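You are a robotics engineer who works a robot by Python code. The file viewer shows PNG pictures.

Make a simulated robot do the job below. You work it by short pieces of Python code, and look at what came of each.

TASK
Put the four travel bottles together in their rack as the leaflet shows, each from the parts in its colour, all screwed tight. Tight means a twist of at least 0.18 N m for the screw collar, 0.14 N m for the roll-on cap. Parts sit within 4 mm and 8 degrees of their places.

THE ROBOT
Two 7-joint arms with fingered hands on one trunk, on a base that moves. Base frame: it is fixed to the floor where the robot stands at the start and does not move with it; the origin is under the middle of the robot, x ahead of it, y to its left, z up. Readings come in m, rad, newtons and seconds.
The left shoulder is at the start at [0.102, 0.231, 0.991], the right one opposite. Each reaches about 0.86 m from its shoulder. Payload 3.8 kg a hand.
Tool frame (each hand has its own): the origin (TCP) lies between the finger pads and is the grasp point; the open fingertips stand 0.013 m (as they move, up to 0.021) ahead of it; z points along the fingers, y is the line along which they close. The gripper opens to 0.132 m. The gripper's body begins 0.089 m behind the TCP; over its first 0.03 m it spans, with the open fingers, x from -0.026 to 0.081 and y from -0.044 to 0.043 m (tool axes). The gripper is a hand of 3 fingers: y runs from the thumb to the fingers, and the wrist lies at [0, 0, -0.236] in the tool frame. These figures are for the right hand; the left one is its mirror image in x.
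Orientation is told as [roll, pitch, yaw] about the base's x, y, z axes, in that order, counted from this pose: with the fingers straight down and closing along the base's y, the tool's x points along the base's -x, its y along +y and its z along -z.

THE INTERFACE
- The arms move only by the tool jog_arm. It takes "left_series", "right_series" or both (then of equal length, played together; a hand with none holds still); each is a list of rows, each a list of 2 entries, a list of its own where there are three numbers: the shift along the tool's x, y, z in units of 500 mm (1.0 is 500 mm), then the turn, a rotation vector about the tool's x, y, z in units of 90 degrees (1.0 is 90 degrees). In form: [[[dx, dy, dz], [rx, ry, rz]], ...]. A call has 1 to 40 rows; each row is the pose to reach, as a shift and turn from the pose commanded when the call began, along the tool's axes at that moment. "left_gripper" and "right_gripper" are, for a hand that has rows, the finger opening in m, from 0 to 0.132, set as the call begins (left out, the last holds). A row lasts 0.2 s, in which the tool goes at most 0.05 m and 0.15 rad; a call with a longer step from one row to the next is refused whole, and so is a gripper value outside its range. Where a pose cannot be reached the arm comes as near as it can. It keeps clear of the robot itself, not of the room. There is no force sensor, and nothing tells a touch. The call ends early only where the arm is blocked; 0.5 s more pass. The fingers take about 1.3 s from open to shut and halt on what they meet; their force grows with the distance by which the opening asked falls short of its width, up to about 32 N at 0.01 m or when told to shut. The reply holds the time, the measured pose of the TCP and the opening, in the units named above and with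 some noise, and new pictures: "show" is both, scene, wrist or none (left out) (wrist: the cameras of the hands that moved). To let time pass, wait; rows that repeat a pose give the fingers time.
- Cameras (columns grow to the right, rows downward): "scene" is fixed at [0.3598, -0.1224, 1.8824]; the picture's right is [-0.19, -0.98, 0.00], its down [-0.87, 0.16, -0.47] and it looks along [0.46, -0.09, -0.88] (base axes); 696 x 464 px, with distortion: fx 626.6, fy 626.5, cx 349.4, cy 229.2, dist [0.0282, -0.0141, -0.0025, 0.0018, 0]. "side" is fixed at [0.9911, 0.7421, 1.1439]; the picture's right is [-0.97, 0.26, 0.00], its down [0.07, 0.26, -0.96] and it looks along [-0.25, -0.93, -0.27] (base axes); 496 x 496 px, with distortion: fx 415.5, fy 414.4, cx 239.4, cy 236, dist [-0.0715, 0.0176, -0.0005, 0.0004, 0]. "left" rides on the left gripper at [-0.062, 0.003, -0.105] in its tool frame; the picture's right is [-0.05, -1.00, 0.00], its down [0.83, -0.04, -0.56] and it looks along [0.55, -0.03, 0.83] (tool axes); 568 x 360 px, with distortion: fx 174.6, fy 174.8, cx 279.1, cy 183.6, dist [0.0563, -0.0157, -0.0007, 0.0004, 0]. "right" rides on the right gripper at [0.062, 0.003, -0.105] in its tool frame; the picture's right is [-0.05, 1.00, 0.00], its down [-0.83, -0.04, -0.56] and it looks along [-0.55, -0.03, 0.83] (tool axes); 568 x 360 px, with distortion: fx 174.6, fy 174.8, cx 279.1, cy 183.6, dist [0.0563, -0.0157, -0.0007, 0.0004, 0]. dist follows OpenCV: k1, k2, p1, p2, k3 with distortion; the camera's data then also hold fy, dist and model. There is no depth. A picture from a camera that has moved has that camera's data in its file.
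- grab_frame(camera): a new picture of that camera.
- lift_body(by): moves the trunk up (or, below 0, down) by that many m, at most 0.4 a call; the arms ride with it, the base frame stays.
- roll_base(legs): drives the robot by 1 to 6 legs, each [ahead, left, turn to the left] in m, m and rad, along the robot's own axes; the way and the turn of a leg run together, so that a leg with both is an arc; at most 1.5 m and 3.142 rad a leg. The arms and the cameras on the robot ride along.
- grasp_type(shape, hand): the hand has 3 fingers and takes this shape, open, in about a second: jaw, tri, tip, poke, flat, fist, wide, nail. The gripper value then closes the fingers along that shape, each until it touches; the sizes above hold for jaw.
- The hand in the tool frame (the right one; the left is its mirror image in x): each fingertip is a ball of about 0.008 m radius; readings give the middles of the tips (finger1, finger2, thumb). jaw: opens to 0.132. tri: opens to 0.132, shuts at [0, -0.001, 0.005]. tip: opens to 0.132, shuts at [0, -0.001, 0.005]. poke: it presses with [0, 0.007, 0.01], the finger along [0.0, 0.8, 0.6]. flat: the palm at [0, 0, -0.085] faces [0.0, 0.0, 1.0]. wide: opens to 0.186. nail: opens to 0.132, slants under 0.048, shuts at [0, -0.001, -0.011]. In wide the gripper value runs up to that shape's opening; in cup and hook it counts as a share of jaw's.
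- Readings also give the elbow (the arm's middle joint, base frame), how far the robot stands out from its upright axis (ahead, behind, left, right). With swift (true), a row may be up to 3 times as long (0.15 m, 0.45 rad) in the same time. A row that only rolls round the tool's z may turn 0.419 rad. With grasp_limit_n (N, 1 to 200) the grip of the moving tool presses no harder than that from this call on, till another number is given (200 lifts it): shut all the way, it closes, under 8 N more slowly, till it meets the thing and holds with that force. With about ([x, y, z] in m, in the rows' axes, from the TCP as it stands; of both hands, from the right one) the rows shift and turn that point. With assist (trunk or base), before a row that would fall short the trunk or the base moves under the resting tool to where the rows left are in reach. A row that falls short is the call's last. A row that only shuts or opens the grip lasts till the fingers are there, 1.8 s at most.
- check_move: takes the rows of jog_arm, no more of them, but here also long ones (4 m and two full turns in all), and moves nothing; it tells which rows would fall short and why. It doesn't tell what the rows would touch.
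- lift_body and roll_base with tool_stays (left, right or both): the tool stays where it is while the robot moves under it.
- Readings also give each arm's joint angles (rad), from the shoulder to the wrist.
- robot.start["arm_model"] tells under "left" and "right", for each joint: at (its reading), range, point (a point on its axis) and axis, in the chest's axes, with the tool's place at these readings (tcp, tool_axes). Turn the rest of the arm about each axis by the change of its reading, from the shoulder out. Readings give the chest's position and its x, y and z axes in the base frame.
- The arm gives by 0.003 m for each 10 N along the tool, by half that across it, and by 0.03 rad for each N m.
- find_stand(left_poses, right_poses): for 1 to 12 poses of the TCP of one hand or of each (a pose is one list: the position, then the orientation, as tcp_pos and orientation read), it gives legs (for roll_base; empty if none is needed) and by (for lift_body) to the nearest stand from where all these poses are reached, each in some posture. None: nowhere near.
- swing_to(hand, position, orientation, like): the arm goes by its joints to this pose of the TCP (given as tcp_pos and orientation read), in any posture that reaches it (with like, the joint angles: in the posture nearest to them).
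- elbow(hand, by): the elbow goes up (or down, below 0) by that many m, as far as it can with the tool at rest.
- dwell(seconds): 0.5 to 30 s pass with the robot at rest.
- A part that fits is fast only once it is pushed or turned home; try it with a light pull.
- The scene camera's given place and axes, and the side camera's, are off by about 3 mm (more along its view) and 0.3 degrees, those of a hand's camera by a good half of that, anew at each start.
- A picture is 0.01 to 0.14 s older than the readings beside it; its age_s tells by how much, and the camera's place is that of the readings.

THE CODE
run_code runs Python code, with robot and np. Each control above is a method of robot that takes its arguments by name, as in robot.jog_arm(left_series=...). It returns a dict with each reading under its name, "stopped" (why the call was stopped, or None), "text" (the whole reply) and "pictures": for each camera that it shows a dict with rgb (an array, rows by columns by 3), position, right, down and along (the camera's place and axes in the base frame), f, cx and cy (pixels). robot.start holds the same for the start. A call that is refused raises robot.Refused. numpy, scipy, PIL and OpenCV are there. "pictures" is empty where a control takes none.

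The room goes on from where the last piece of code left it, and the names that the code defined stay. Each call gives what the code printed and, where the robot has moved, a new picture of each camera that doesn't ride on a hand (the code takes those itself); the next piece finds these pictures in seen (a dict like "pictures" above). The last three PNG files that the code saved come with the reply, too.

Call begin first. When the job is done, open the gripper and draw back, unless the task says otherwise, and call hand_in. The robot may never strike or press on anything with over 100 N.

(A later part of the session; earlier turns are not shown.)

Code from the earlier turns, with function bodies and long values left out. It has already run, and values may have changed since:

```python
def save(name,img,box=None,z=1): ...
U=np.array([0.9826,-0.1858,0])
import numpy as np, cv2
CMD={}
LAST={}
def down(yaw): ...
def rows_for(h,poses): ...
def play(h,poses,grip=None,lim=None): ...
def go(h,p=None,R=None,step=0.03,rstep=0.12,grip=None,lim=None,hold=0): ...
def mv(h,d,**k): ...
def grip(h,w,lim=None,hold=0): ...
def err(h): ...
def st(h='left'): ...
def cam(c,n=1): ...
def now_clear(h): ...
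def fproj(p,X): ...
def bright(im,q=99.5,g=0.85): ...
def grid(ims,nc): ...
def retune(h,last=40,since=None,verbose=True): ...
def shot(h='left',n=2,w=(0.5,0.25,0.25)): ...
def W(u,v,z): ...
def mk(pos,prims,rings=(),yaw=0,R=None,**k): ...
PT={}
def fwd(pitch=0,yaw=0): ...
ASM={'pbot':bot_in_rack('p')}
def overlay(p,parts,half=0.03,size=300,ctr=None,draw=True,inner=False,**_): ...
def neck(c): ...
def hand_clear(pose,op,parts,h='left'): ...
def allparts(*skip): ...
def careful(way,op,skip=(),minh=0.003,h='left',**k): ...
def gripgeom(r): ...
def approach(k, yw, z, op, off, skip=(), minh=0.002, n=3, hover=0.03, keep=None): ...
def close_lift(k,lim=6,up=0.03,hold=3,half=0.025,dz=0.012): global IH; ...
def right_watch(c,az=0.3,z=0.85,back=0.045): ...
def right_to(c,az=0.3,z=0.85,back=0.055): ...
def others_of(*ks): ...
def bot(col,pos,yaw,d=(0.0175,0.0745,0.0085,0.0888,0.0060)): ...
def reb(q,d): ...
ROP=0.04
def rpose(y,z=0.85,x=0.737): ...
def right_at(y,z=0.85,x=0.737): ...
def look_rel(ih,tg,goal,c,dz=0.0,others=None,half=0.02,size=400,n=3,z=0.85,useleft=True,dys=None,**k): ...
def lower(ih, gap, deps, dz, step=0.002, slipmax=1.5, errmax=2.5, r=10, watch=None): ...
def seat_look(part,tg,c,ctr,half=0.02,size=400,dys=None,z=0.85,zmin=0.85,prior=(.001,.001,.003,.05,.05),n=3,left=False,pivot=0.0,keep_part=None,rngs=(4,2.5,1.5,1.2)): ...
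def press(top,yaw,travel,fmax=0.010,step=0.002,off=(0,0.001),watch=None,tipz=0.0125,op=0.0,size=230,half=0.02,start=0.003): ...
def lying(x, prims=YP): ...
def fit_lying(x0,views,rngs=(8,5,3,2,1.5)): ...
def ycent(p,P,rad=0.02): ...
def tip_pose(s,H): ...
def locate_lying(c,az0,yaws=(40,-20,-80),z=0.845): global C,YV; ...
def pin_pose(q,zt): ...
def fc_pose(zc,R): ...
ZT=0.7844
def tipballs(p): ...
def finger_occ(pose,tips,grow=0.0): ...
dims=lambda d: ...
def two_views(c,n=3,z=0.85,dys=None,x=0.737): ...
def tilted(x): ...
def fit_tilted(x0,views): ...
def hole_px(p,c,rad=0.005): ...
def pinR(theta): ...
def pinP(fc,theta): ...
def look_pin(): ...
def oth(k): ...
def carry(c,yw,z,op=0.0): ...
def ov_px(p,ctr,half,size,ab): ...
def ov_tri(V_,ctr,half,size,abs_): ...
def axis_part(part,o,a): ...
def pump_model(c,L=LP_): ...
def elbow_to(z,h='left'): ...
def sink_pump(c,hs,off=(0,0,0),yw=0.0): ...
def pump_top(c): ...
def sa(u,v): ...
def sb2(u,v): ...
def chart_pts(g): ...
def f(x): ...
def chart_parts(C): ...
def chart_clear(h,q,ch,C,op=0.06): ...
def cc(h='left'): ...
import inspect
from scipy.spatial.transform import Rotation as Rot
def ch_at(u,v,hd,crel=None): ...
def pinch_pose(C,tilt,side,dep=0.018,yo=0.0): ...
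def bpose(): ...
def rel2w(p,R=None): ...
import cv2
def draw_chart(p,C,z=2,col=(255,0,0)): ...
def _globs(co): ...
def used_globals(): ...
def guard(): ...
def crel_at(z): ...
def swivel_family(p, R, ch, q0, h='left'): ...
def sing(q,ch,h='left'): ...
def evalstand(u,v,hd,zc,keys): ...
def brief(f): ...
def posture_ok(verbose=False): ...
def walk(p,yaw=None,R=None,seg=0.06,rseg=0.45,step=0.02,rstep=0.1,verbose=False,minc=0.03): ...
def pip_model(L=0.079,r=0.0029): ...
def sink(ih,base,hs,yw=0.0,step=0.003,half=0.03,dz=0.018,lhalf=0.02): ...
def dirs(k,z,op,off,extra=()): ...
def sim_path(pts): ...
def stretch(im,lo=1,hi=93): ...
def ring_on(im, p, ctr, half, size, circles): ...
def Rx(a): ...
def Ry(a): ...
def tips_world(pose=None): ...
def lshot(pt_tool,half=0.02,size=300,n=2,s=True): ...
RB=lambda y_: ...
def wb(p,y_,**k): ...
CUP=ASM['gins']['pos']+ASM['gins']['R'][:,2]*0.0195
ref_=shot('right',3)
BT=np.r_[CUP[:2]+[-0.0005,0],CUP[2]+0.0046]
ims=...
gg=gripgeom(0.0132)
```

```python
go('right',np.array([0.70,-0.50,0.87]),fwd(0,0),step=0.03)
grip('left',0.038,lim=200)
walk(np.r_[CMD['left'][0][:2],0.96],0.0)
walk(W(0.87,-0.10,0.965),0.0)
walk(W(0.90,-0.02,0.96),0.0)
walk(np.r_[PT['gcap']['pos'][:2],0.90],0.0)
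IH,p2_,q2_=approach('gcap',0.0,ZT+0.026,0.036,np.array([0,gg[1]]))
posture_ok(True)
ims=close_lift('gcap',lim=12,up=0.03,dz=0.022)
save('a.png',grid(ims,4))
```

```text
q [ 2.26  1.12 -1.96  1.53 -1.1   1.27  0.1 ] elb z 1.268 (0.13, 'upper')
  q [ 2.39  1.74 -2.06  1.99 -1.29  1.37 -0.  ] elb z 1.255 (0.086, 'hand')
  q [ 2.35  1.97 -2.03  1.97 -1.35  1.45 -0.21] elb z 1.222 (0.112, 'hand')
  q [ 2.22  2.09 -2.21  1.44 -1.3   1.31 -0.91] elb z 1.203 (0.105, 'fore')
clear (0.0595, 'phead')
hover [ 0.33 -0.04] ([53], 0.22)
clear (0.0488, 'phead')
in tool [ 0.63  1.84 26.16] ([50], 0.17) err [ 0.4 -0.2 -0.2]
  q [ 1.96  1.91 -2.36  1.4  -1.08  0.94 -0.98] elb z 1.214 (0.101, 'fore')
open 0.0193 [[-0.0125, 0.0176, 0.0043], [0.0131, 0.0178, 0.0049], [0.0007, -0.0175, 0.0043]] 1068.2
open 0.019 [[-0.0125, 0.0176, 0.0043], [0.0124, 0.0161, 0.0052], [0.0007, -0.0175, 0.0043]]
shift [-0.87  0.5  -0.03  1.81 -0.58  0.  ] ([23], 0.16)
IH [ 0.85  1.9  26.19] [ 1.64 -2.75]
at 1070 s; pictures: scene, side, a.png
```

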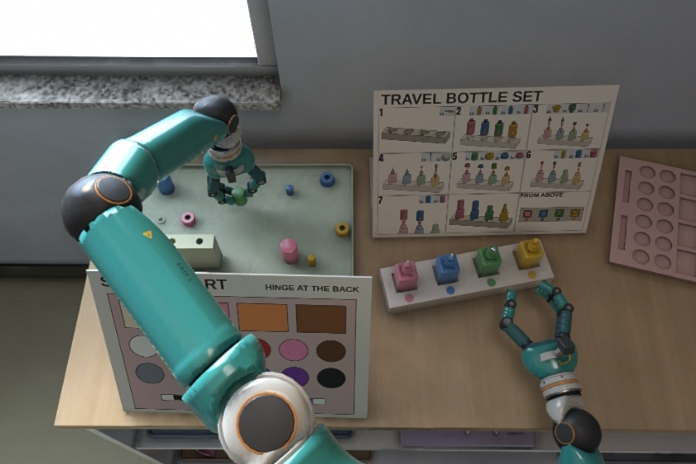

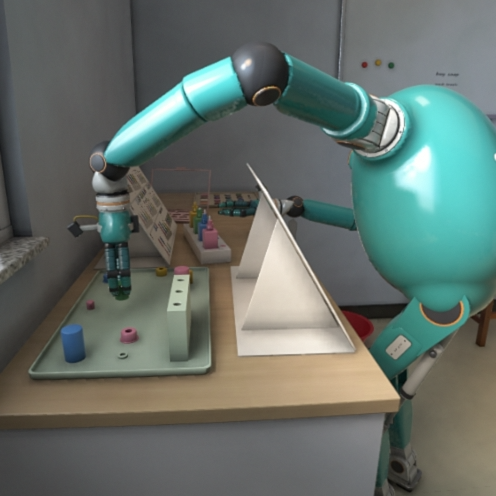

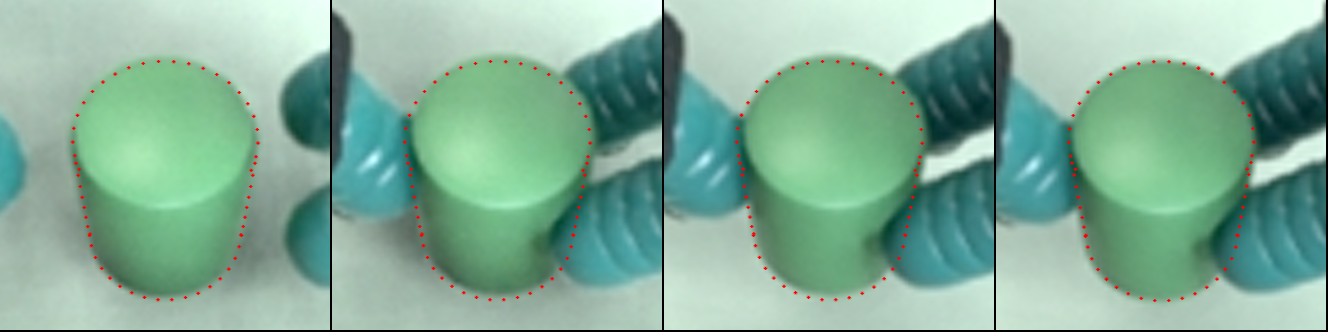

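```python
guard()
PT.pop('gcap',None)
walk(np.r_[CMD['left'][0][:2],0.90],0.0)
walk(W(0.90,-0.02,0.96),0.0)
walk(W(0.86,-0.12,0.965),0.0)
def at_axis(ih,base,yaw,h):
    R_=down(yaw);return np.r_[np.array(base)[:2],base[2]+h]-R_@ih['pos'],R_
Ng=neck('g')
walk(np.r_[at_axis(IH,Ng,0,0)[0][:2],0.965],0.0)
walk(at_axis(IH,Ng,0,0.021)[0],0.0);retune('left')
def spin(ih,base,y1,h1,h0=None,rstep=0.2):
    """turn about the vertical through base, part origin going from h0 to h1 above base"""
    y0=LAST['yaw'];pa,Ra=CMD['left']
    if h0 is None: h0=(pa+Ra@ih['pos'])[2]-base[2]
    n=max(1,int(np.ceil(abs(y1-y0)/rstep)),int(np.ceil(abs(h1-h0)/0.004)))
    return [at_axis(ih,base,y0+(y1-y0)*k/n,h0+(h1-h0)*k/n) for k in range(1,n+1)]
brief(play);brief(rows_for);brief(go)
```

```text
q [ 2.05  2.07 -2.09  1.45 -1.26  1.28 -0.91] elb z 1.212 (0.112, 'fore')
  q [ 2.07  1.96 -1.77  1.97 -1.33  1.44 -0.21] elb z 1.23 (0.112, 'hand')
  q [ 2.13  1.7  -1.76  2.   -1.3   1.4   0.07] elb z 1.242 (0.08, 'hand')
  q [ 2.13  1.13 -1.73  1.5  -1.21  1.39  0.14] elb z 1.244 (0.112, 'upper')
  q [ 2.07  1.12 -1.74  1.52 -1.25  1.32  0.15] elb z 1.225 (0.101, 'upper')
retune left 40 [ 0.17 -0.38  0.68] [-2.   2.3 -1.2]
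play : range 0 len poses () 40 () ->i poses, i i 40 + '_series' + rows_for h, ps () ->kw grip IF i 0 bool(==) IF float grip () kw, h '_gripper' + lim IF i 0 bool(==) IF lim, kw 'grasp_limit_n' upd robot jog_arm () kw () () ->r r 'stopped' IF print r 'text' None 400 () ; sync h () ; RuntimeError 'stopped' () ps -1 CMD h LOG append|self h CMD h meas h () r, h '_joint angles' + r, h '_opening' + () ; ; RET 

rows_for : CMD h poses R_ T p, p0 - @ 0.5 / tolist|self () Rot from_matrix|self R_ T R @ () as_rotvec|self () np pi 2 / / tolist|self () ; ->R ->p RET ; ->R ->p 

go : p IF CMD h 0 np array|self p float () IF CMD h 1 R ->R interp CMD h p, R step, rstep () ps -1 hold * += ->ps play h, ps grip, lim () RET
at 1083 s; pictures: scene, side
```

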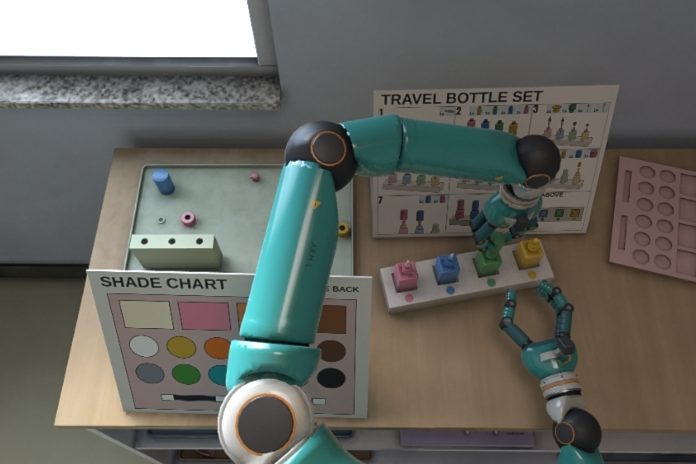

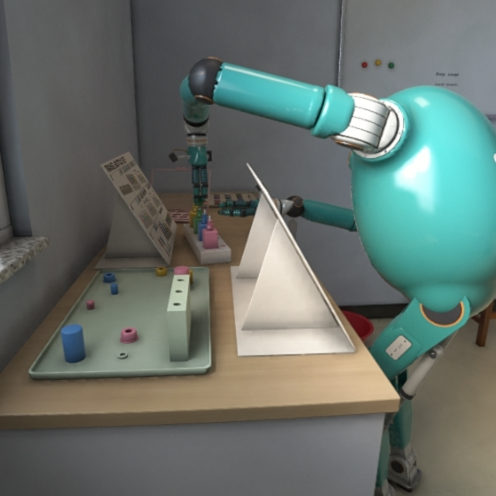

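```python
def turn(ih,base,y1,h1,h0=None,rstep=0.13,hold=0):
    ps=spin(ih,base,y1,h1,h0,rstep);y0=LAST['yaw'];m=int(2.6/rstep)
    for i in range(0,len(ps),m):
        chunk=ps[i:i+m];play('left',chunk+[chunk[-1]]*(hold if i+m>=len(ps) else 0),None,None)
        LAST['yaw']=y0+(y1-y0)*min(len(ps),i+m)/len(ps)
IH['R']=down(0).T   # level, as picked
tg=[ASM['gbot'],ASM['gins']];DS={}
d_,ims=look_rel(IH,tg,Ng+[0,0,0.021],'g',half=0.028,size=300,useleft=False,others=others_of('gbot','gins','ball'));DS[0]=d_
turn(IH,Ng,1.3,0.021);posture_ok(True)
d_,i2=look_rel(IH,tg,Ng+[0,0,0.021],'g',half=0.028,size=300,useleft=False,others=others_of('gbot','gins','ball'));DS[1.3]=d_;ims+=i2
turn(IH,Ng,2.6,0.021);posture_ok(True);print(now_clear('left'))
d_,i2=look_rel(IH,tg,Ng+[0,0,0.021],'g',half=0.028,size=300,useleft=False,others=others_of('gbot','gins','ball'));DS[2.6]=d_;ims+=i2
save('a.png',grid(ims,2))
```

```text
offset [1.9  0.03 1.47] corr [ 1.42  0.81  0.9  -0.3  -0.88 -0.29 -1.61 -0.28  0.35] ([31, 33, 48, 35, 23, 59], 0.27) err [ 0.5 -0.1 -0.5]
  q [ 2.13  1.1  -1.87  1.52 -1.19  1.25  1.43] elb z 1.244 (0.114, 'upper')
offset [1.76 1.15 1.05] corr [ 1.18  1.13  1.54 -0.92 -0.33  0.12 -0.27 -0.4  -0.04] ([22, 24, 56, 34, 33, 50], 0.25) err [ 0.5  0.1 -1.2]
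  q [ 2.22  1.07 -2.04  1.52 -1.1   1.17  2.7 ] elb z 1.263 (0.128, 'upper')
(0.11, 'leaf', 'tip')
offset [1.2  1.36 0.23] corr [ 0.25  1.59  0.98  0.85  0.12 -0.44 -1.46  0.07 -0.12] ([32, 31, 44, 33, 28, 58], 0.22) err [ 1.2 -0.7 -0.4]
at 1093 s; pictures: scene, side, a.png
```

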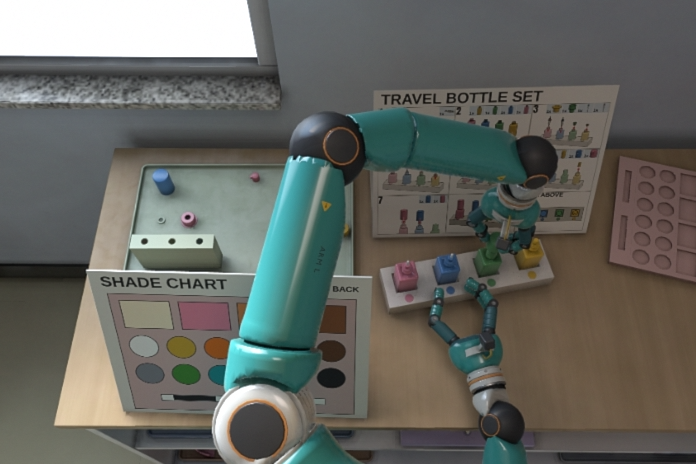

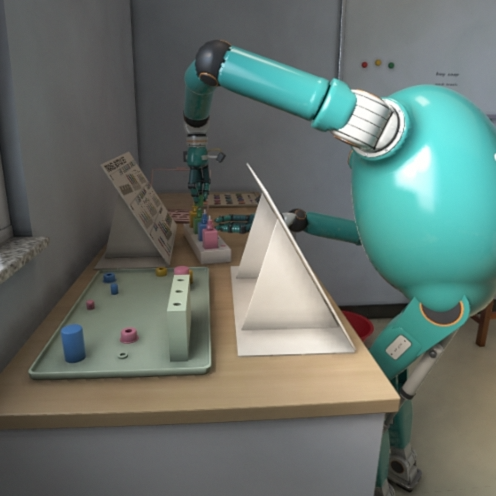

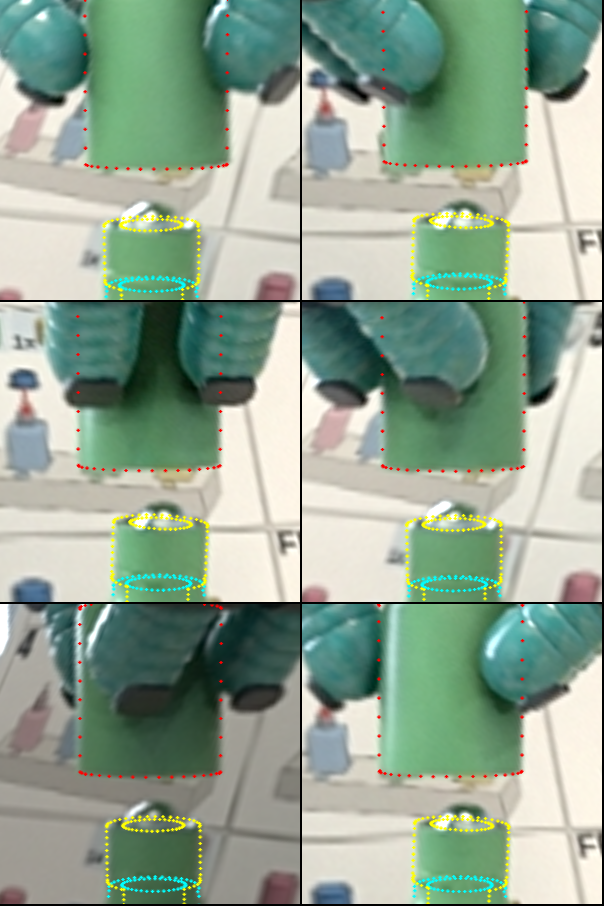

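```python
def solve_axis(DS):
    A=[];b=[]
    for y_,d in DS.items():
        R_=down(y_)[:2,:2];A+=[np.r_[1,0,R_[0]],np.r_[0,1,R_[1]]];b+=list(d[:2])
    A=np.array(A);b=np.array(b);x=np.linalg.solve(A.T@A+np.diag([0,0,0.05,0.05]),A.T@b);print('axis',x[:2]*1000,'in hand',x[2:]*1000,'res',(A@x-b).round(5)*1000);return x[:2],x[2:]
a_,b_=solve_axis(DS)
AX=Ng-np.r_[a_,0];IH['pos']=IH['pos']+np.r_[b_,-0.001];print(IH['pos'])
turn(IH,AX,2.6,0.014)
d_,ims=look_rel(IH,tg,Ng+[0,0,0.014],'g',half=0.028,size=300,useleft=False,others=others_of('gbot','gins','ball'))
def zwatch(c,dz=-0.002,half=0.024,size=300,n=2):
    p_=shot('right',n);i_=np.ascontiguousarray(overlay(p_,[],half,size,neck(c)+[0,0,dz],draw=0));return i_
for h_ in(0.008,0.003,0.0,-0.002,-0.004,-0.006):
    turn(IH,AX,2.6,h_,hold=1);e_=err('left');print(h_,e_[0].round(1),e_[1].round(0),LAST['r']['left_fingertips']);ims.append(zwatch('g'))
    if e_[0][2]>2.2: break
while len(ims)%4: ims.append(ims[-1]*0)
save('a.png',grid(ims,4))
```

```text
axis [1.309  0.6432] in hand [-0.547  -0.4829] res [-0.05  0.13  0.16 -0.11 -0.11 -0.02]
[0.0003 0.0014 0.0252]
offset [-0.15  0.55 -0.49] corr [ 0.76  1.1   0.03 -2.42  0.93  0.16  0.24 -0.44 -0.46] ([42, 29, 25, 26, 30, 20], 0.26) err [ 0.  -0.5 -1.5]
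0.008 [ 0.1  0.7 -0.6] [2. 3. 3.] [[-0.0117, 0.0168, 0.0046], [0.0124, 0.0161, 0.0052], [0.0007, -0.0175, 0.0043]]
0.003 [ 1.5  0.4 -0.6] [2. 3. 3.] [[-0.0117, 0.0168, 0.0046], [0.0124, 0.0161, 0.0052], [0.0007, -0.0175, 0.0043]]
0.0 [ 0.4 -0.4 -0.2] [2. 3. 3.] [[-0.0117, 0.0168, 0.0046], [0.0124, 0.0161, 0.0052], [0.0007, -0.0175, 0.0043]]
-0.002 [-0.2 -0.3 -0.3] [2. 3. 3.] [[-0.0117, 0.0168, 0.0046], [0.0124, 0.0161, 0.0052], [0.0007, -0.0175, 0.0043]]
-0.004 [ 1.1 -0.3 -1.2] [2. 3. 3.] [[-0.0117, 0.0168, 0.0046], [0.0124, 0.0161, 0.0052], [0.0007, -0.0175, 0.0043]]
-0.006 [ 0.9 -0.3 -0. ] [2. 3. 3.] [[-0.0117, 0.0168, 0.0046], [0.0124, 0.0161, 0.0052], [0.0007, -0.0175, 0.0043]]
at 1099 s; pictures: scene, side, a.png
```

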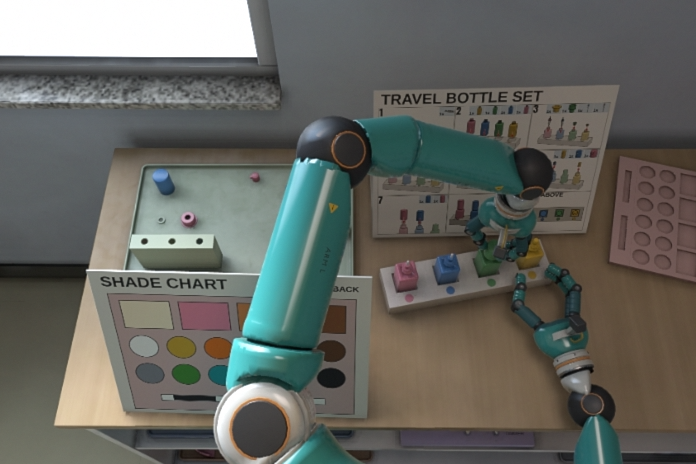

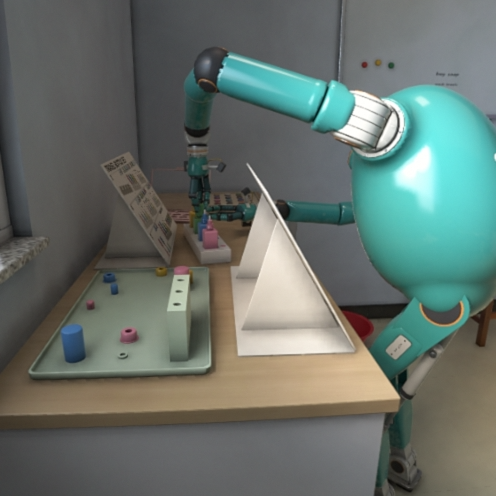

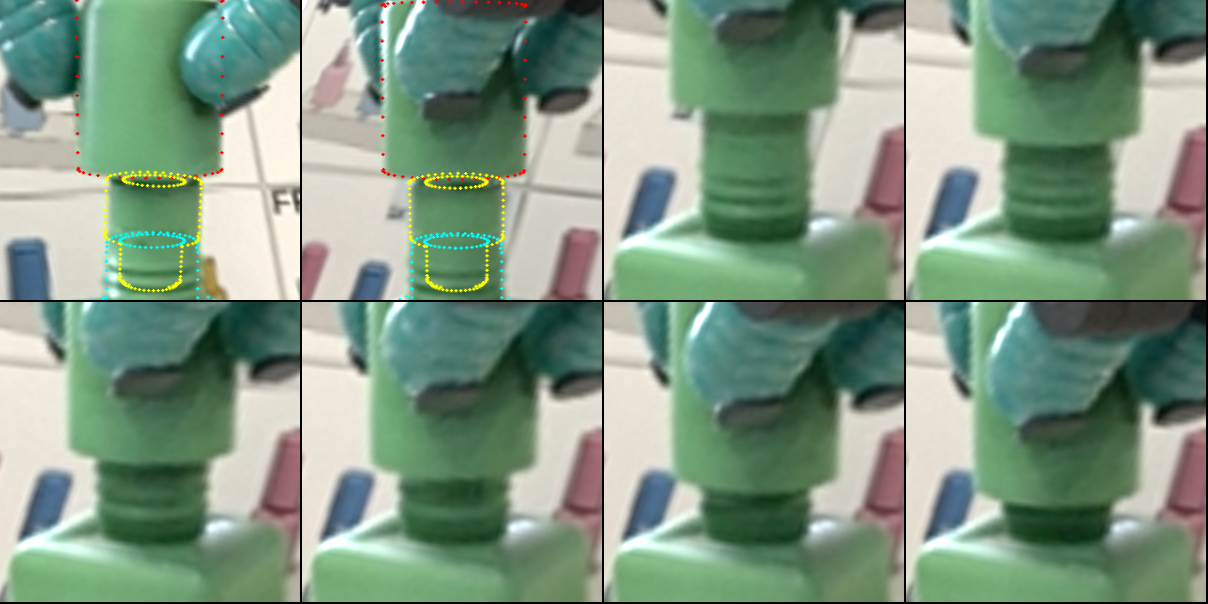

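```python
from scipy.ndimage import gaussian_filter1d
def edge_z(p,axis,r,z0,z1,sign=1,span=0.5,plot=False):
    """height of the strongest bright(above)->dark(below) edge on the cylinder's near side"""
    d=np.array(p['position'])[:2]-axis[:2];a0=np.arctan2(d[1],d[0]);zs=np.arange(z0,z1,0.0001);an=a0+np.linspace(-span,span,15)
    X_=np.array([[axis[0]+r*np.cos(a),axis[1]+r*np.sin(a),z] for z in zs for a in an]);uv=np.array(fproj(p,X_),np.float32).reshape(len(zs),len(an),2)
    g=cv2.remap(np.asarray(p['rgb'],np.float32).mean(2),uv[...,0],uv[...,1],cv2.INTER_CUBIC).mean(1)
    dg=sign*gaussian_filter1d(np.log(g+5),3,order=1);i=int(np.argmax(dg[3:-3]))+3
    w=np.clip(dg[max(0,i-8):i+9]-0.5*dg[i],0,None);return float((zs[max(0,i-8):i+9]*w).sum()/w.sum()),float(dg[i])
ims=[]
for h_ in(-0.006,-0.007,-0.008,-0.009,-0.010,-0.011,-0.012):
    turn(IH,AX,2.6,h_,hold=1);e_=err('left');p_=shot('right',3)
    z_,s_=edge_z(p_,Ng,0.0132,Ng[2]+h_-0.003,Ng[2]+h_+0.005)
    print(h_,e_[0].round(1),'edge',round((z_-Ng[2])*1000,2),round(s_,3),LAST['r']['left_fingertips']);ims.append(overlay(p_,[],0.024,300,Ng+[0,0,-0.002],draw=0))
    if z_-Ng[2]-h_>0.0012: break
while len(ims)%4: ims.append(ims[-1]*0)
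save('a.png',grid(ims,4))
```

```text
-0.006 [ 0.8 -0.3 -0. ] edge -7.77 0.064 [[-0.0117, 0.0168, 0.0046], [0.0124, 0.0161, 0.0052], [0.0007, -0.0175, 0.0043]]
-0.007 [ 0.7  0.9 -1.6] edge -8.68 0.066 [[-0.0117, 0.0168, 0.0046], [0.0124, 0.0161, 0.0052], [0.0007, -0.0175, 0.0043]]
-0.008 [ 0.2 -1.2 -1.1] edge -10.13 0.111 [[-0.0117, 0.0168, 0.0046], [0.0124, 0.0161, 0.0052], [0.0007, -0.0175, 0.0043]]
-0.009 [ 0.3 -1.3 -0.5] edge -10.67 0.111 [[-0.0117, 0.0168, 0.0046], [0.0124, 0.0161, 0.0052], [0.0007, -0.0175, 0.0043]]
-0.01 [ 0.8 -0.2 -0.7] edge -10.54 0.115 [[-0.0119, 0.0166, 0.0041], [0.0124, 0.0161, 0.0052], [0.0007, -0.0175, 0.0043]]
-0.011 [ 0.5 -0.1 -0.1] edge -10.74 0.11 [[-0.0119, 0.0166, 0.0041], [0.0123, 0.0169, 0.004], [0.0007, -0.0175, 0.0043]]
-0.012 [-1.3 -0.3  1.7] edge -11.2 0.11 [[-0.0119, 0.0166, 0.0041], [0.0123, 0.0169, 0.004], [0.0007, -0.0175, 0.0043]]
at 1103 s; pictures: scene, side, a.png
```

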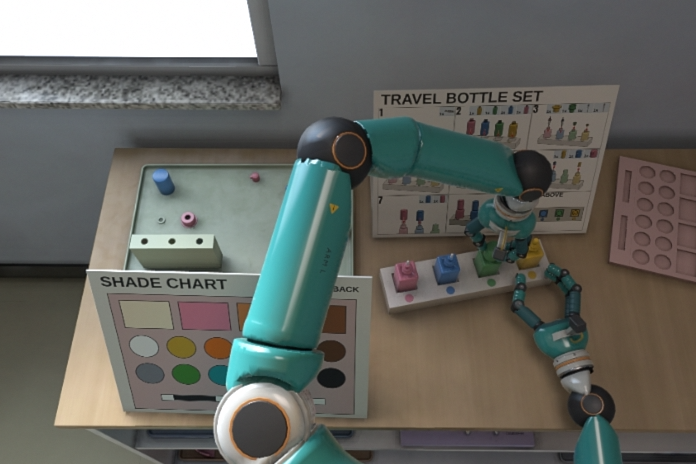

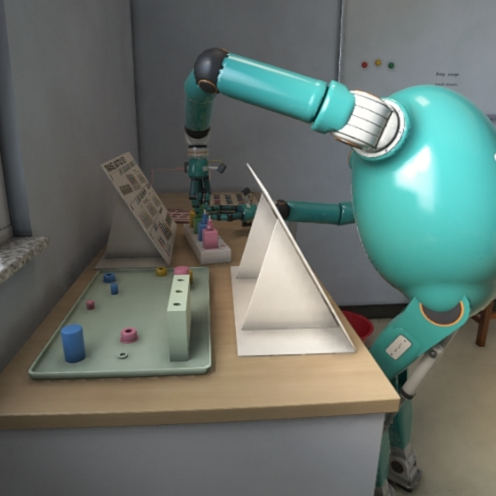

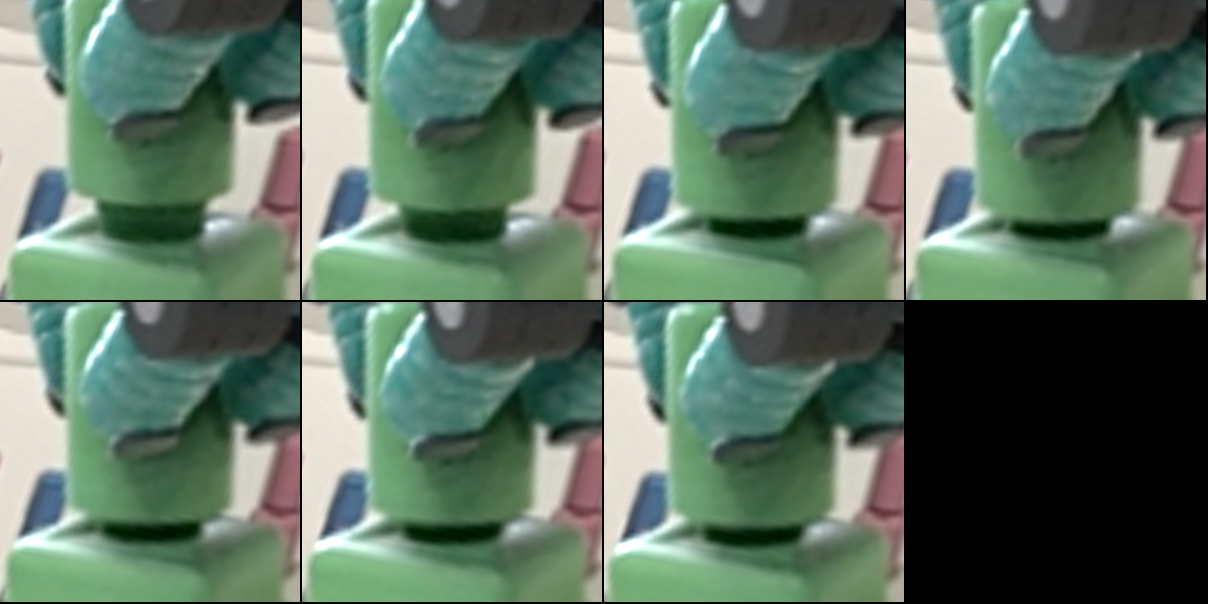

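```python
turn(IH,AX,2.6,-0.0105)
ap=allparts();print(list(ap.keys()) if isinstance(ap,dict) else len(ap))
brief(hand_clear);brief(careful)
def hold_pose(c,dx=-0.006,z=0.842,pitch=0.2):
    return np.array([neck(c)[0]+dx,neck(c)[1],z]),fwd(pitch,0.012)
for pitch in(0,0.1,0.2,0.3):
    for z_ in(0.838,0.842,0.846):
        print(pitch,z_,hand_clear(hold_pose('y',z=z_,pitch=pitch),0.046,allparts('ybot'),'right'),hand_clear(hold_pose('b',z=z_,pitch=pitch),0.046,allparts('bbot'),'right'),hand_clear(hold_pose('b',z=z_,pitch=pitch),0.046,allparts(),'right'))
```

```text
['bcap', 'pcap', 'bhead', 'phead', 'ybulb', 'ycol', 'bcol', 'pcol', 'blk', 'ring', 'rimF', 'rimB', 'rimR', 'rimL', 'rack', 'pbot', 'bbot', 'gbot', 'ybot', 'gins', 'yins', 'bpump', 'ppump', 'ypip', 'ball']
hand_clear : hand_spheres op, h () 0 S None None None 3 pose 1 T @ + ->X (9, '') ->best parts items|self () part_d pt, X () S None None 3 - min|self () ->d d, best 0 bool(<) IF round float d () 4 () n ->best ; OBS items|self () prism_d X o () () S None None 3 - min|self () ->d d, best 0 bool(<) IF round float d () 4 () n ->best ; best RET 

careful : path_clear way, op skip, h () ->c c 0 minh bool(<) IF RuntimeError 'hand not clear ' c () safe h, way op 'minc' 0.008 k () ; c RET 

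0 0.838 (0.0007, 'rack') (-0.0016, 'rack') (-0.0016, 'rack')
0 0.842 (0.0047, 'rack') (0.0011, 'gbot') (0.0011, 'gbot')
0 0.846 (0.0086, 'rack') (0.0011, 'gbot') (0.0011, 'gbot')
0.1 0.838 (0.0012, 'rack') (0.0007, 'rack') (0.0007, 'rack')
0.1 0.842 (0.0052, 'rack') (0.0008, 'gbot') (0.0008, 'gbot')
0.1 0.846 (0.0088, 'gbot') (0.0008, 'gbot') (0.0008, 'gbot')
0.2 0.838 (0.0016, 'rack') (0.0006, 'gbot') (0.0006, 'gbot')
0.2 0.842 (0.0056, 'rack') (0.0006, 'gbot') (0.0006, 'gbot')
0.2 0.846 (0.0086, 'gbot') (0.0006, 'gbot') (0.0006, 'gbot')
0.3 0.838 (0.0014, 'rack') (-0.0001, 'gbot') (-0.0001, 'gbot')
0.3 0.842 (0.0054, 'rack') (-0.0001, 'gbot') (-0.0001, 'gbot')
0.3 0.846 (0.0083, 'gbot') (-0.0001, 'gbot') (-0.0001, 'gbot')
at 1103 s; pictures: scene, side
```

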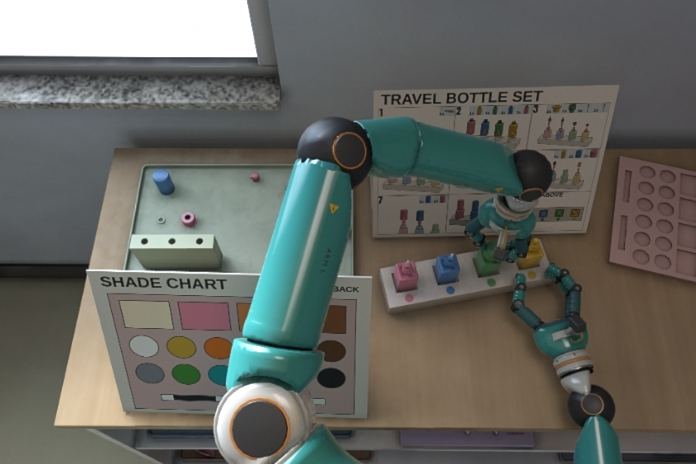

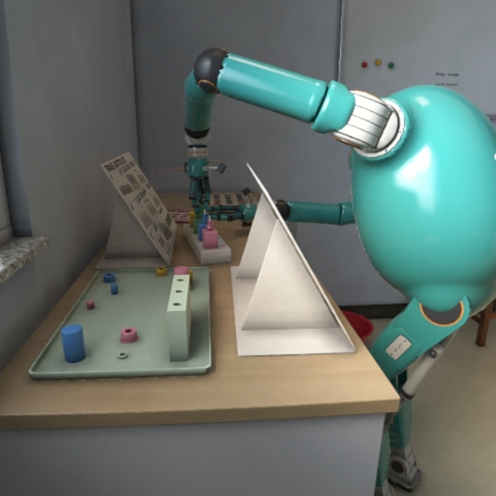

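```python
def hold_bottle(c,lim=10,op=0.046,dx=-0.011,z=0.843,pitch=0.15):
    p_,R_=hold_pose(c,dx,z,pitch);pre=p_-np.array([0.04,0,-0.004])
    print('clear',hand_clear((p_,R_),op,allparts(),'right'))
    p0_=CMD['right'][0]
    if abs(p0_[1]-pre[1])>0.002 or p0_[0]<pre[0]-0.002:
        print(careful([(pre,R_)],ROP,h='right',minh=0.004,step=0.03))
    grip('right',op,lim=200,hold=1)
    print(careful([(p_,R_)],op,h='right',minh=0.002,step=0.008))
    a_=shot('right',2);grip('right',0.0,lim=lim,hold=4);st('right');print(LAST['r']['right_fingertips'])
    return a_
def free_bottle(op=0.046):
    grip('right',op,lim=200,hold=2);p_,R_=CMD['right'];go('right',p_-np.array([0.04,0,-0.004]),R_,step=0.01);grip('right',ROP)
    right_at(CMD['right'][0][1],0.85)
SC0=cam('scene',3)
a_=hold_bottle('y');b_=shot('right',2)
save('a.png',np.vstack([bright(a_['rgb']),bright(b_['rgb'])]),None,1.5)
```

```text
clear (0.0048, 'ybot')
(0.0108, 'rack')
(0.0046, 'ybot')
right cmd [ 0.7774 -0.5373  0.843 ] ori [ 0.     1.421 -3.13 ] err mm [0.2 2.  0.2] mrad [ 1. -2.  5.] open 0.0343 q [1.012, 0.175, -0.649, 1.239, 1.14, -0.278, 0.948] elb [0.2498, -0.4819, 0.882]
[[0.0116, 0.0244, 0.0048], [-0.0117, 0.0243, 0.0047], [-0.0001, -0.0234, 0.0029]]
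at 1109 s; pictures: scene, side, a.png
```

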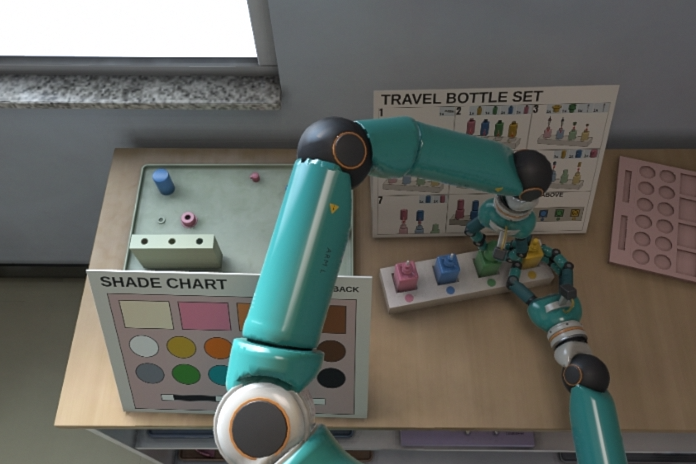

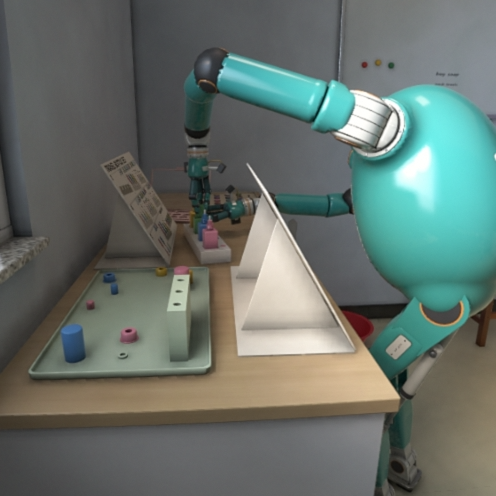

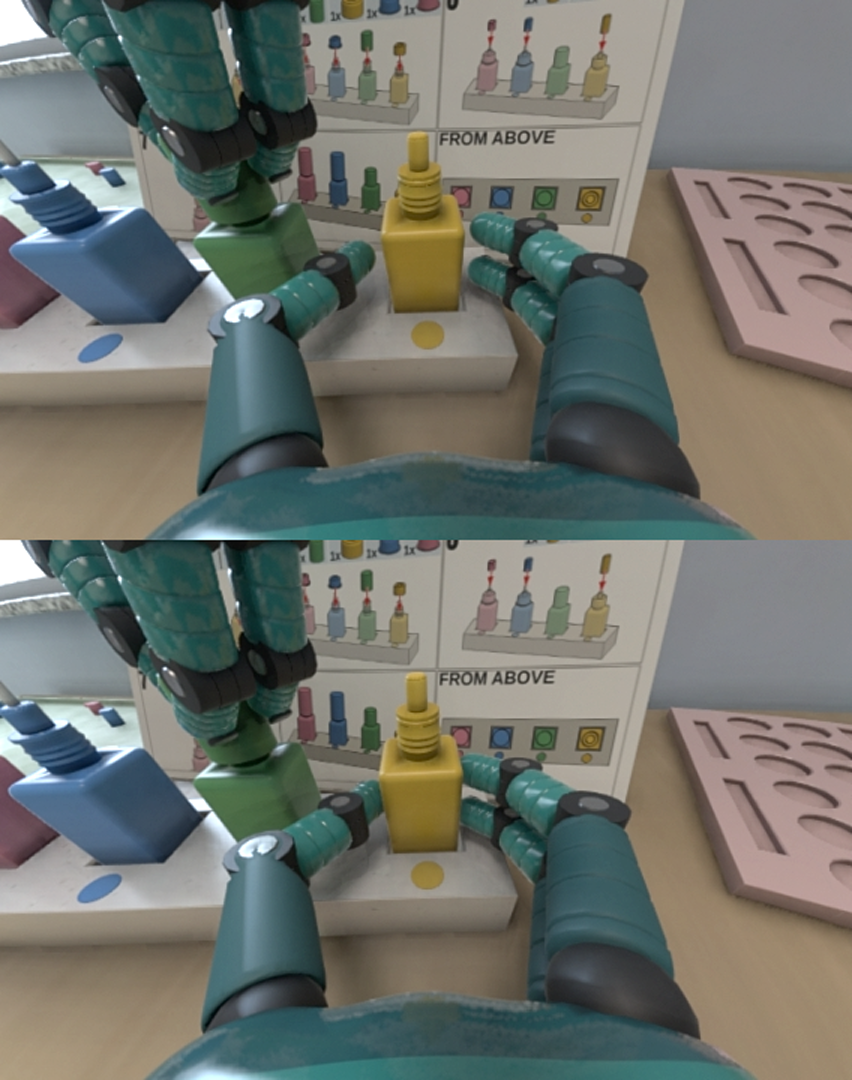

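```python
HH={'h':-0.0105}
def screw(c,ih,ax,dyaws,r,pitch=0.003,rstep=0.1,stop=None,half=0.024,size=240,zr=(-0.016,-0.006)):
    ims=[];N_=neck(c)
    for dy in dyaws:
        y1=LAST['yaw']+dy;h1=HH['h']+pitch*dy/(2*np.pi)
        turn(ih,ax,y1,h1,h0=HH['h'],rstep=rstep,hold=1);HH['h']=h1
        e_=err('left');p_=shot('right',2);z_,s_=edge_z(p_,N_,r,N_[2]+zr[0],N_[2]+zr[1])
        print('yaw %.2f h %.1f'%(y1,h1*1000),e_[0].round(1),e_[1].round(0),'edge %.2f'%((z_-N_[2])*1000),'tips',(np.array(LAST['r']['left_fingertips'])*1000).round(1).tolist(),'R',err('right')[0].round(1),'q7',LAST['r']['left_joint angles'][6])
        ims.append(overlay(p_,[],half,size,N_+[0,0,-0.008],draw=0))
        if stop and e_[1][2]>stop: print('stop');break
    return ims
def gridn(ims,nc):
    ims=list(ims)
    while len(ims)%nc: ims.append(ims[-1]*0)
    return grid(ims,nc)
ims=screw('g',IH,AX,[-0.001]+[-0.52]*10,0.0132,stop=16)
save('a.png',gridn(ims,4));posture_ok(True)
```

```text
yaw 2.60 h -10.5 [-0.1  0.2  0.5] [-1.  3.  1.] edge -11.07 tips [[-11.1, 16.3, 5.4], [12.5, 17.4, 5.1], [0.7, -17.5, 4.3]] R [0.2 2.  0.2] q7 2.712
yaw 2.08 h -10.7 [-0.2  0.2  0.4] [-1.  2. -0.] edge -11.38 tips [[-11.1, 16.3, 5.4], [12.5, 17.4, 5.1], [0.7, -17.5, 4.3]] R [0.3 1.9 0.2] q7 2.208
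yaw 1.56 h -11.0 [-0.  -1.2  1.2] [0. 3. 2.] edge -11.56 tips [[-11.1, 16.3, 5.4], [12.5, 17.4, 5.1], [0.7, -17.5, 4.3]] R [0.3 1.9 0.2] q7 1.698
yaw 1.04 h -11.2 [-0.  -0.8  1.1] [ 3.  2. -2.] edge -11.51 tips [[-11.1, 16.3, 5.4], [12.5, 17.4, 5.1], [0.7, -17.5, 4.3]] R [0.2 1.6 0.1] q7 1.18
yaw 0.52 h -11.5 [ 0.  -1.1  0.4] [2. 1. 2.] edge -11.70 tips [[-11.1, 16.3, 5.4], [12.5, 17.4, 5.1], [0.7, -17.5, 4.3]] R [0.2 1.8 0.2] q7 0.679
yaw -0.00 h -11.7 [ 0.4 -0.9  0.2] [ 1.  1. -2.] edge -11.58 tips [[-11.1, 16.3, 5.4], [12.5, 17.4, 5.1], [0.7, -17.5, 4.3]] R [0.  2.1 0.2] q7 0.157
yaw -0.52 h -12.0 [ 0.5  0.  -0.4] [-3.  1.  2.] edge -12.01 tips [[-11.1, 16.3, 5.4], [12.5, 17.4, 5.1], [0.7, -17.5, 4.3]] R [0.  2.1 0.1] q7 -0.344
yaw -1.04 h -12.2 [-0.3 -0.5  0.3] [ 0. -2.  6.] edge -11.86 tips [[-11.1, 16.3, 5.4], [12.5, 17.4, 5.1], [0.7, -17.5, 4.3]] R [0.  2.1 0.1] q7 -0.845
yaw -1.56 h -12.5 [ 0.9  1.2 -0.1] [ 1.  0. -6.] edge -11.98 tips [[-11.1, 16.3, 5.4], [12.5, 17.4, 5.1], [0.7, -17.5, 4.3]] R [-0.1  2.1  0.1] q7 -1.374
yaw -2.08 h -12.7 [ 0.8  0.7 -0.2] [4. 0. 2.] edge -12.50 tips [[-12.6, 16.9, 4.8], [12.5, 17.4, 5.1], [0.7, -17.5, 4.3]] R [0.  2.1 0.2] q7 -1.885
yaw -2.60 h -13.0 [ 2.3  0.8 -1. ] [-1. -3.  3.] edge -13.03 tips [[-12.0, 17.9, 5.2], [12.5, 15.0, 4.3], [0.7, -17.5, 4.3]] R [0.  2.1 0.1] q7 -2.4
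  q [ 1.89  1.1  -1.6   1.53 -1.38  1.33 -2.4 ] elb z 1.19 (0.079, 'upper')
at 1125 s; pictures: scene, side, a.png
```

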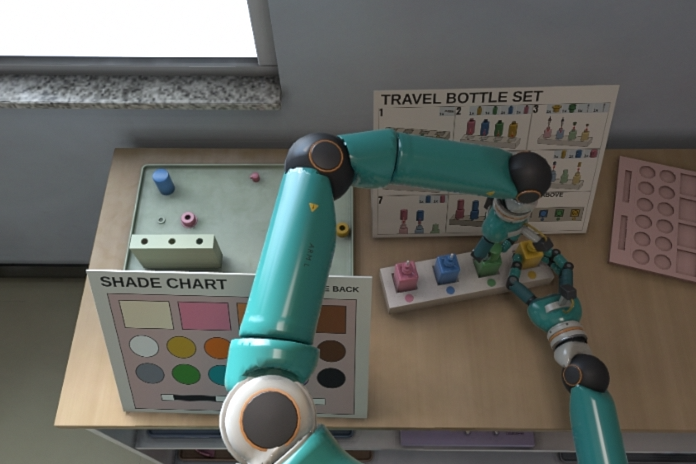

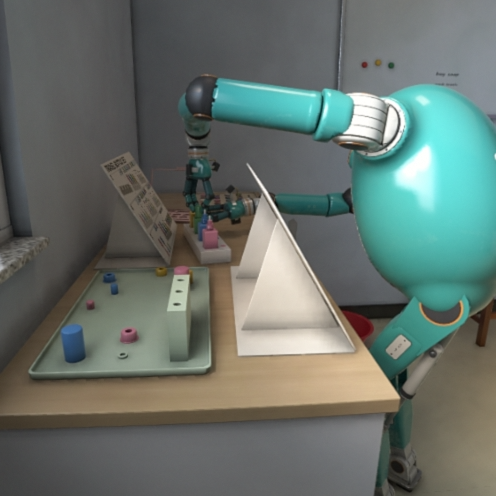

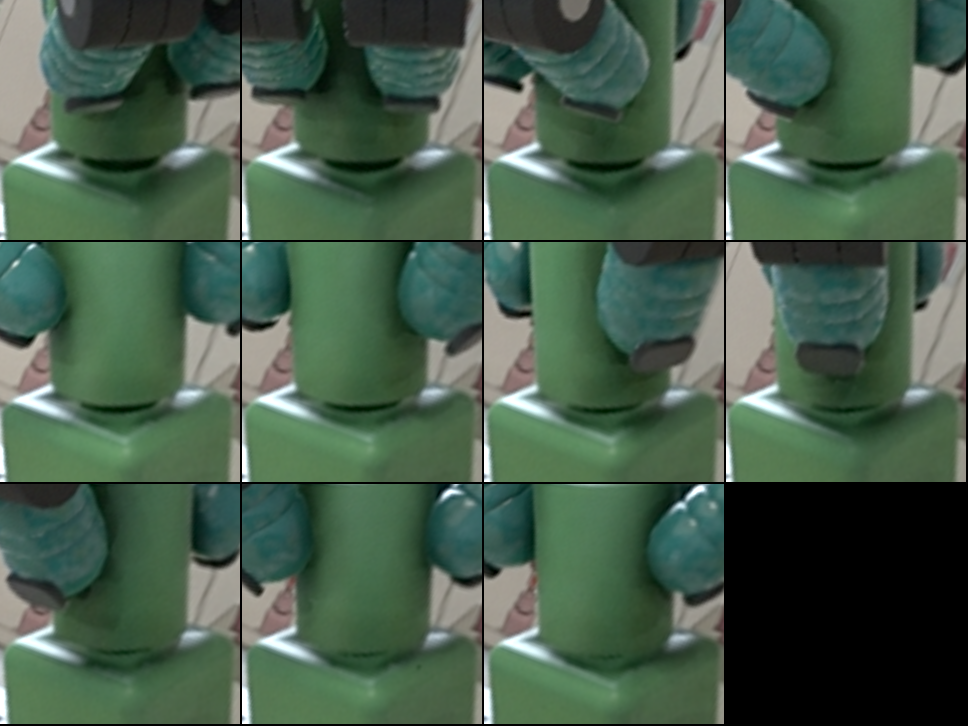

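```python
from scipy.optimize import least_squares
KD=(np.array([[174.6,0,279.1],[0,174.8,183.6],[0,0,1]]),np.array([0.0563,-0.0157,-0.0007,0.0004,0]))
def cam_motion(pa,pb,showimg=False):
    """small motion of the left hand between two pictures: rotation (world, mrad) and shift of the TCP (mm)"""
    ga,gb=[np.clip(np.asarray(p['rgb'],float).mean(2),0,255) for p in(pa,pb)]
    def nz(g):
        l=np.log(g+8);l=l-cv2.GaussianBlur(l,(0,0),8);return np.clip(128+l*110,0,255).astype(np.uint8)
    ga,gb=nz(ga),nz(gb);m=np.full(ga.shape,255,np.uint8);m[:8]=0;m[:,:8]=0;m[:,-8:]=0;m[300:]=0
    cv2.fillPoly(m,[np.array([[60,360],[80,200],[130,150],[200,125],[280,115],[360,125],[440,165],[470,230],[480,360]])],0)
    f=cv2.goodFeaturesToTrack(ga,400,0.02,6,mask=m)
    g,s,_=cv2.calcOpticalFlowPyrLK(ga,gb,f,None,winSize=(15,15),maxLevel=2,criteria=(3,50,0.001));ok=s.ravel()==1;f,g=f[ok],g[ok]
    A=np.c_[pa['right'],pa['down'],pa['along']];o=np.array(pa['position'])
    ra=np.c_[cv2.undistortPoints(f,*KD).reshape(-1,2),np.ones(len(f))];rb=cv2.undistortPoints(g,*KD).reshape(-1,2)
    d=ra@A.T;t=np.where(d[:,2]<-0.02,(0.79-o[2])/np.minimum(d[:,2],-0.02),3.0)
    u=(o+d*t[:,None])@U;t=np.where(u<0.575,np.maximum(t,0.6),t)
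    du=d@U;tw=np.where(du>0.02,(1.02-o@U)/np.maximum(du,0.02),9);t=np.minimum(t,tw)
    X_=o+d*t[:,None];T=pa['pose'][0]
    def res(x):
        dR=Rot.from_rotvec(x[:3]).as_matrix();o2=T+dR@(o-T)+x[3:];c=(X_-o2)@(dR@A);return ((c[:,:2]/c[:,2:]-rb)*175).ravel()
    s_=least_squares(res,np.zeros(6),loss='cauchy',f_scale=0.1,x_scale=1e-3);r=res(s_.x).reshape(-1,2)
    if showimg:
        im=cv2.resize(bright(pa['rgb']),None,fx=2,fy=2)
        for a,b,e in zip(f.reshape(-1,2),g.reshape(-1,2),np.linalg.norm(r,axis=1)): cv2.line(im,tuple((a*2).astype(int)),tuple((a*2+(b-a)*16).astype(int)),(255,0,0) if e<0.25 else (0,0,255),1)
        save('b.png',im)
    return s_.x[:3]*1000,s_.x[3:]*1000,(len(f),int((np.linalg.norm(r,axis=1)<0.25).sum()))
pa_=shot('left',4);pa2_=shot('left',4);print('still',cam_motion(pa_,pa2_))
ra_=shot('right',3)
grip('left',0.034,hold=3)
pb_=shot('left',4);print('release',cam_motion(pa2_,pb_,True));print(err('left'))
rb_=shot('right',3)
save('a.png',grid([overlay(p_,[],0.03,400,Ng+[0,0,-0.008],draw=0) for p_ in(ra_,rb_)],2))
```

```text
still (array([-0.0011, -0.0633,  0.001 ]), array([-0.0056,  0.0023, -0.0062]), (145, 145))
release (array([ 0.7604,  0.6493, -2.932 ]), array([-1.195 , -0.4449, -0.6152]), (148, 130))
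(array([ 1.0628, -0.9231, -0.9261]), array([-0.1745, -3.6013, -2.003 ]))
at 1127 s; pictures: scene, side, b.png, a.png
```

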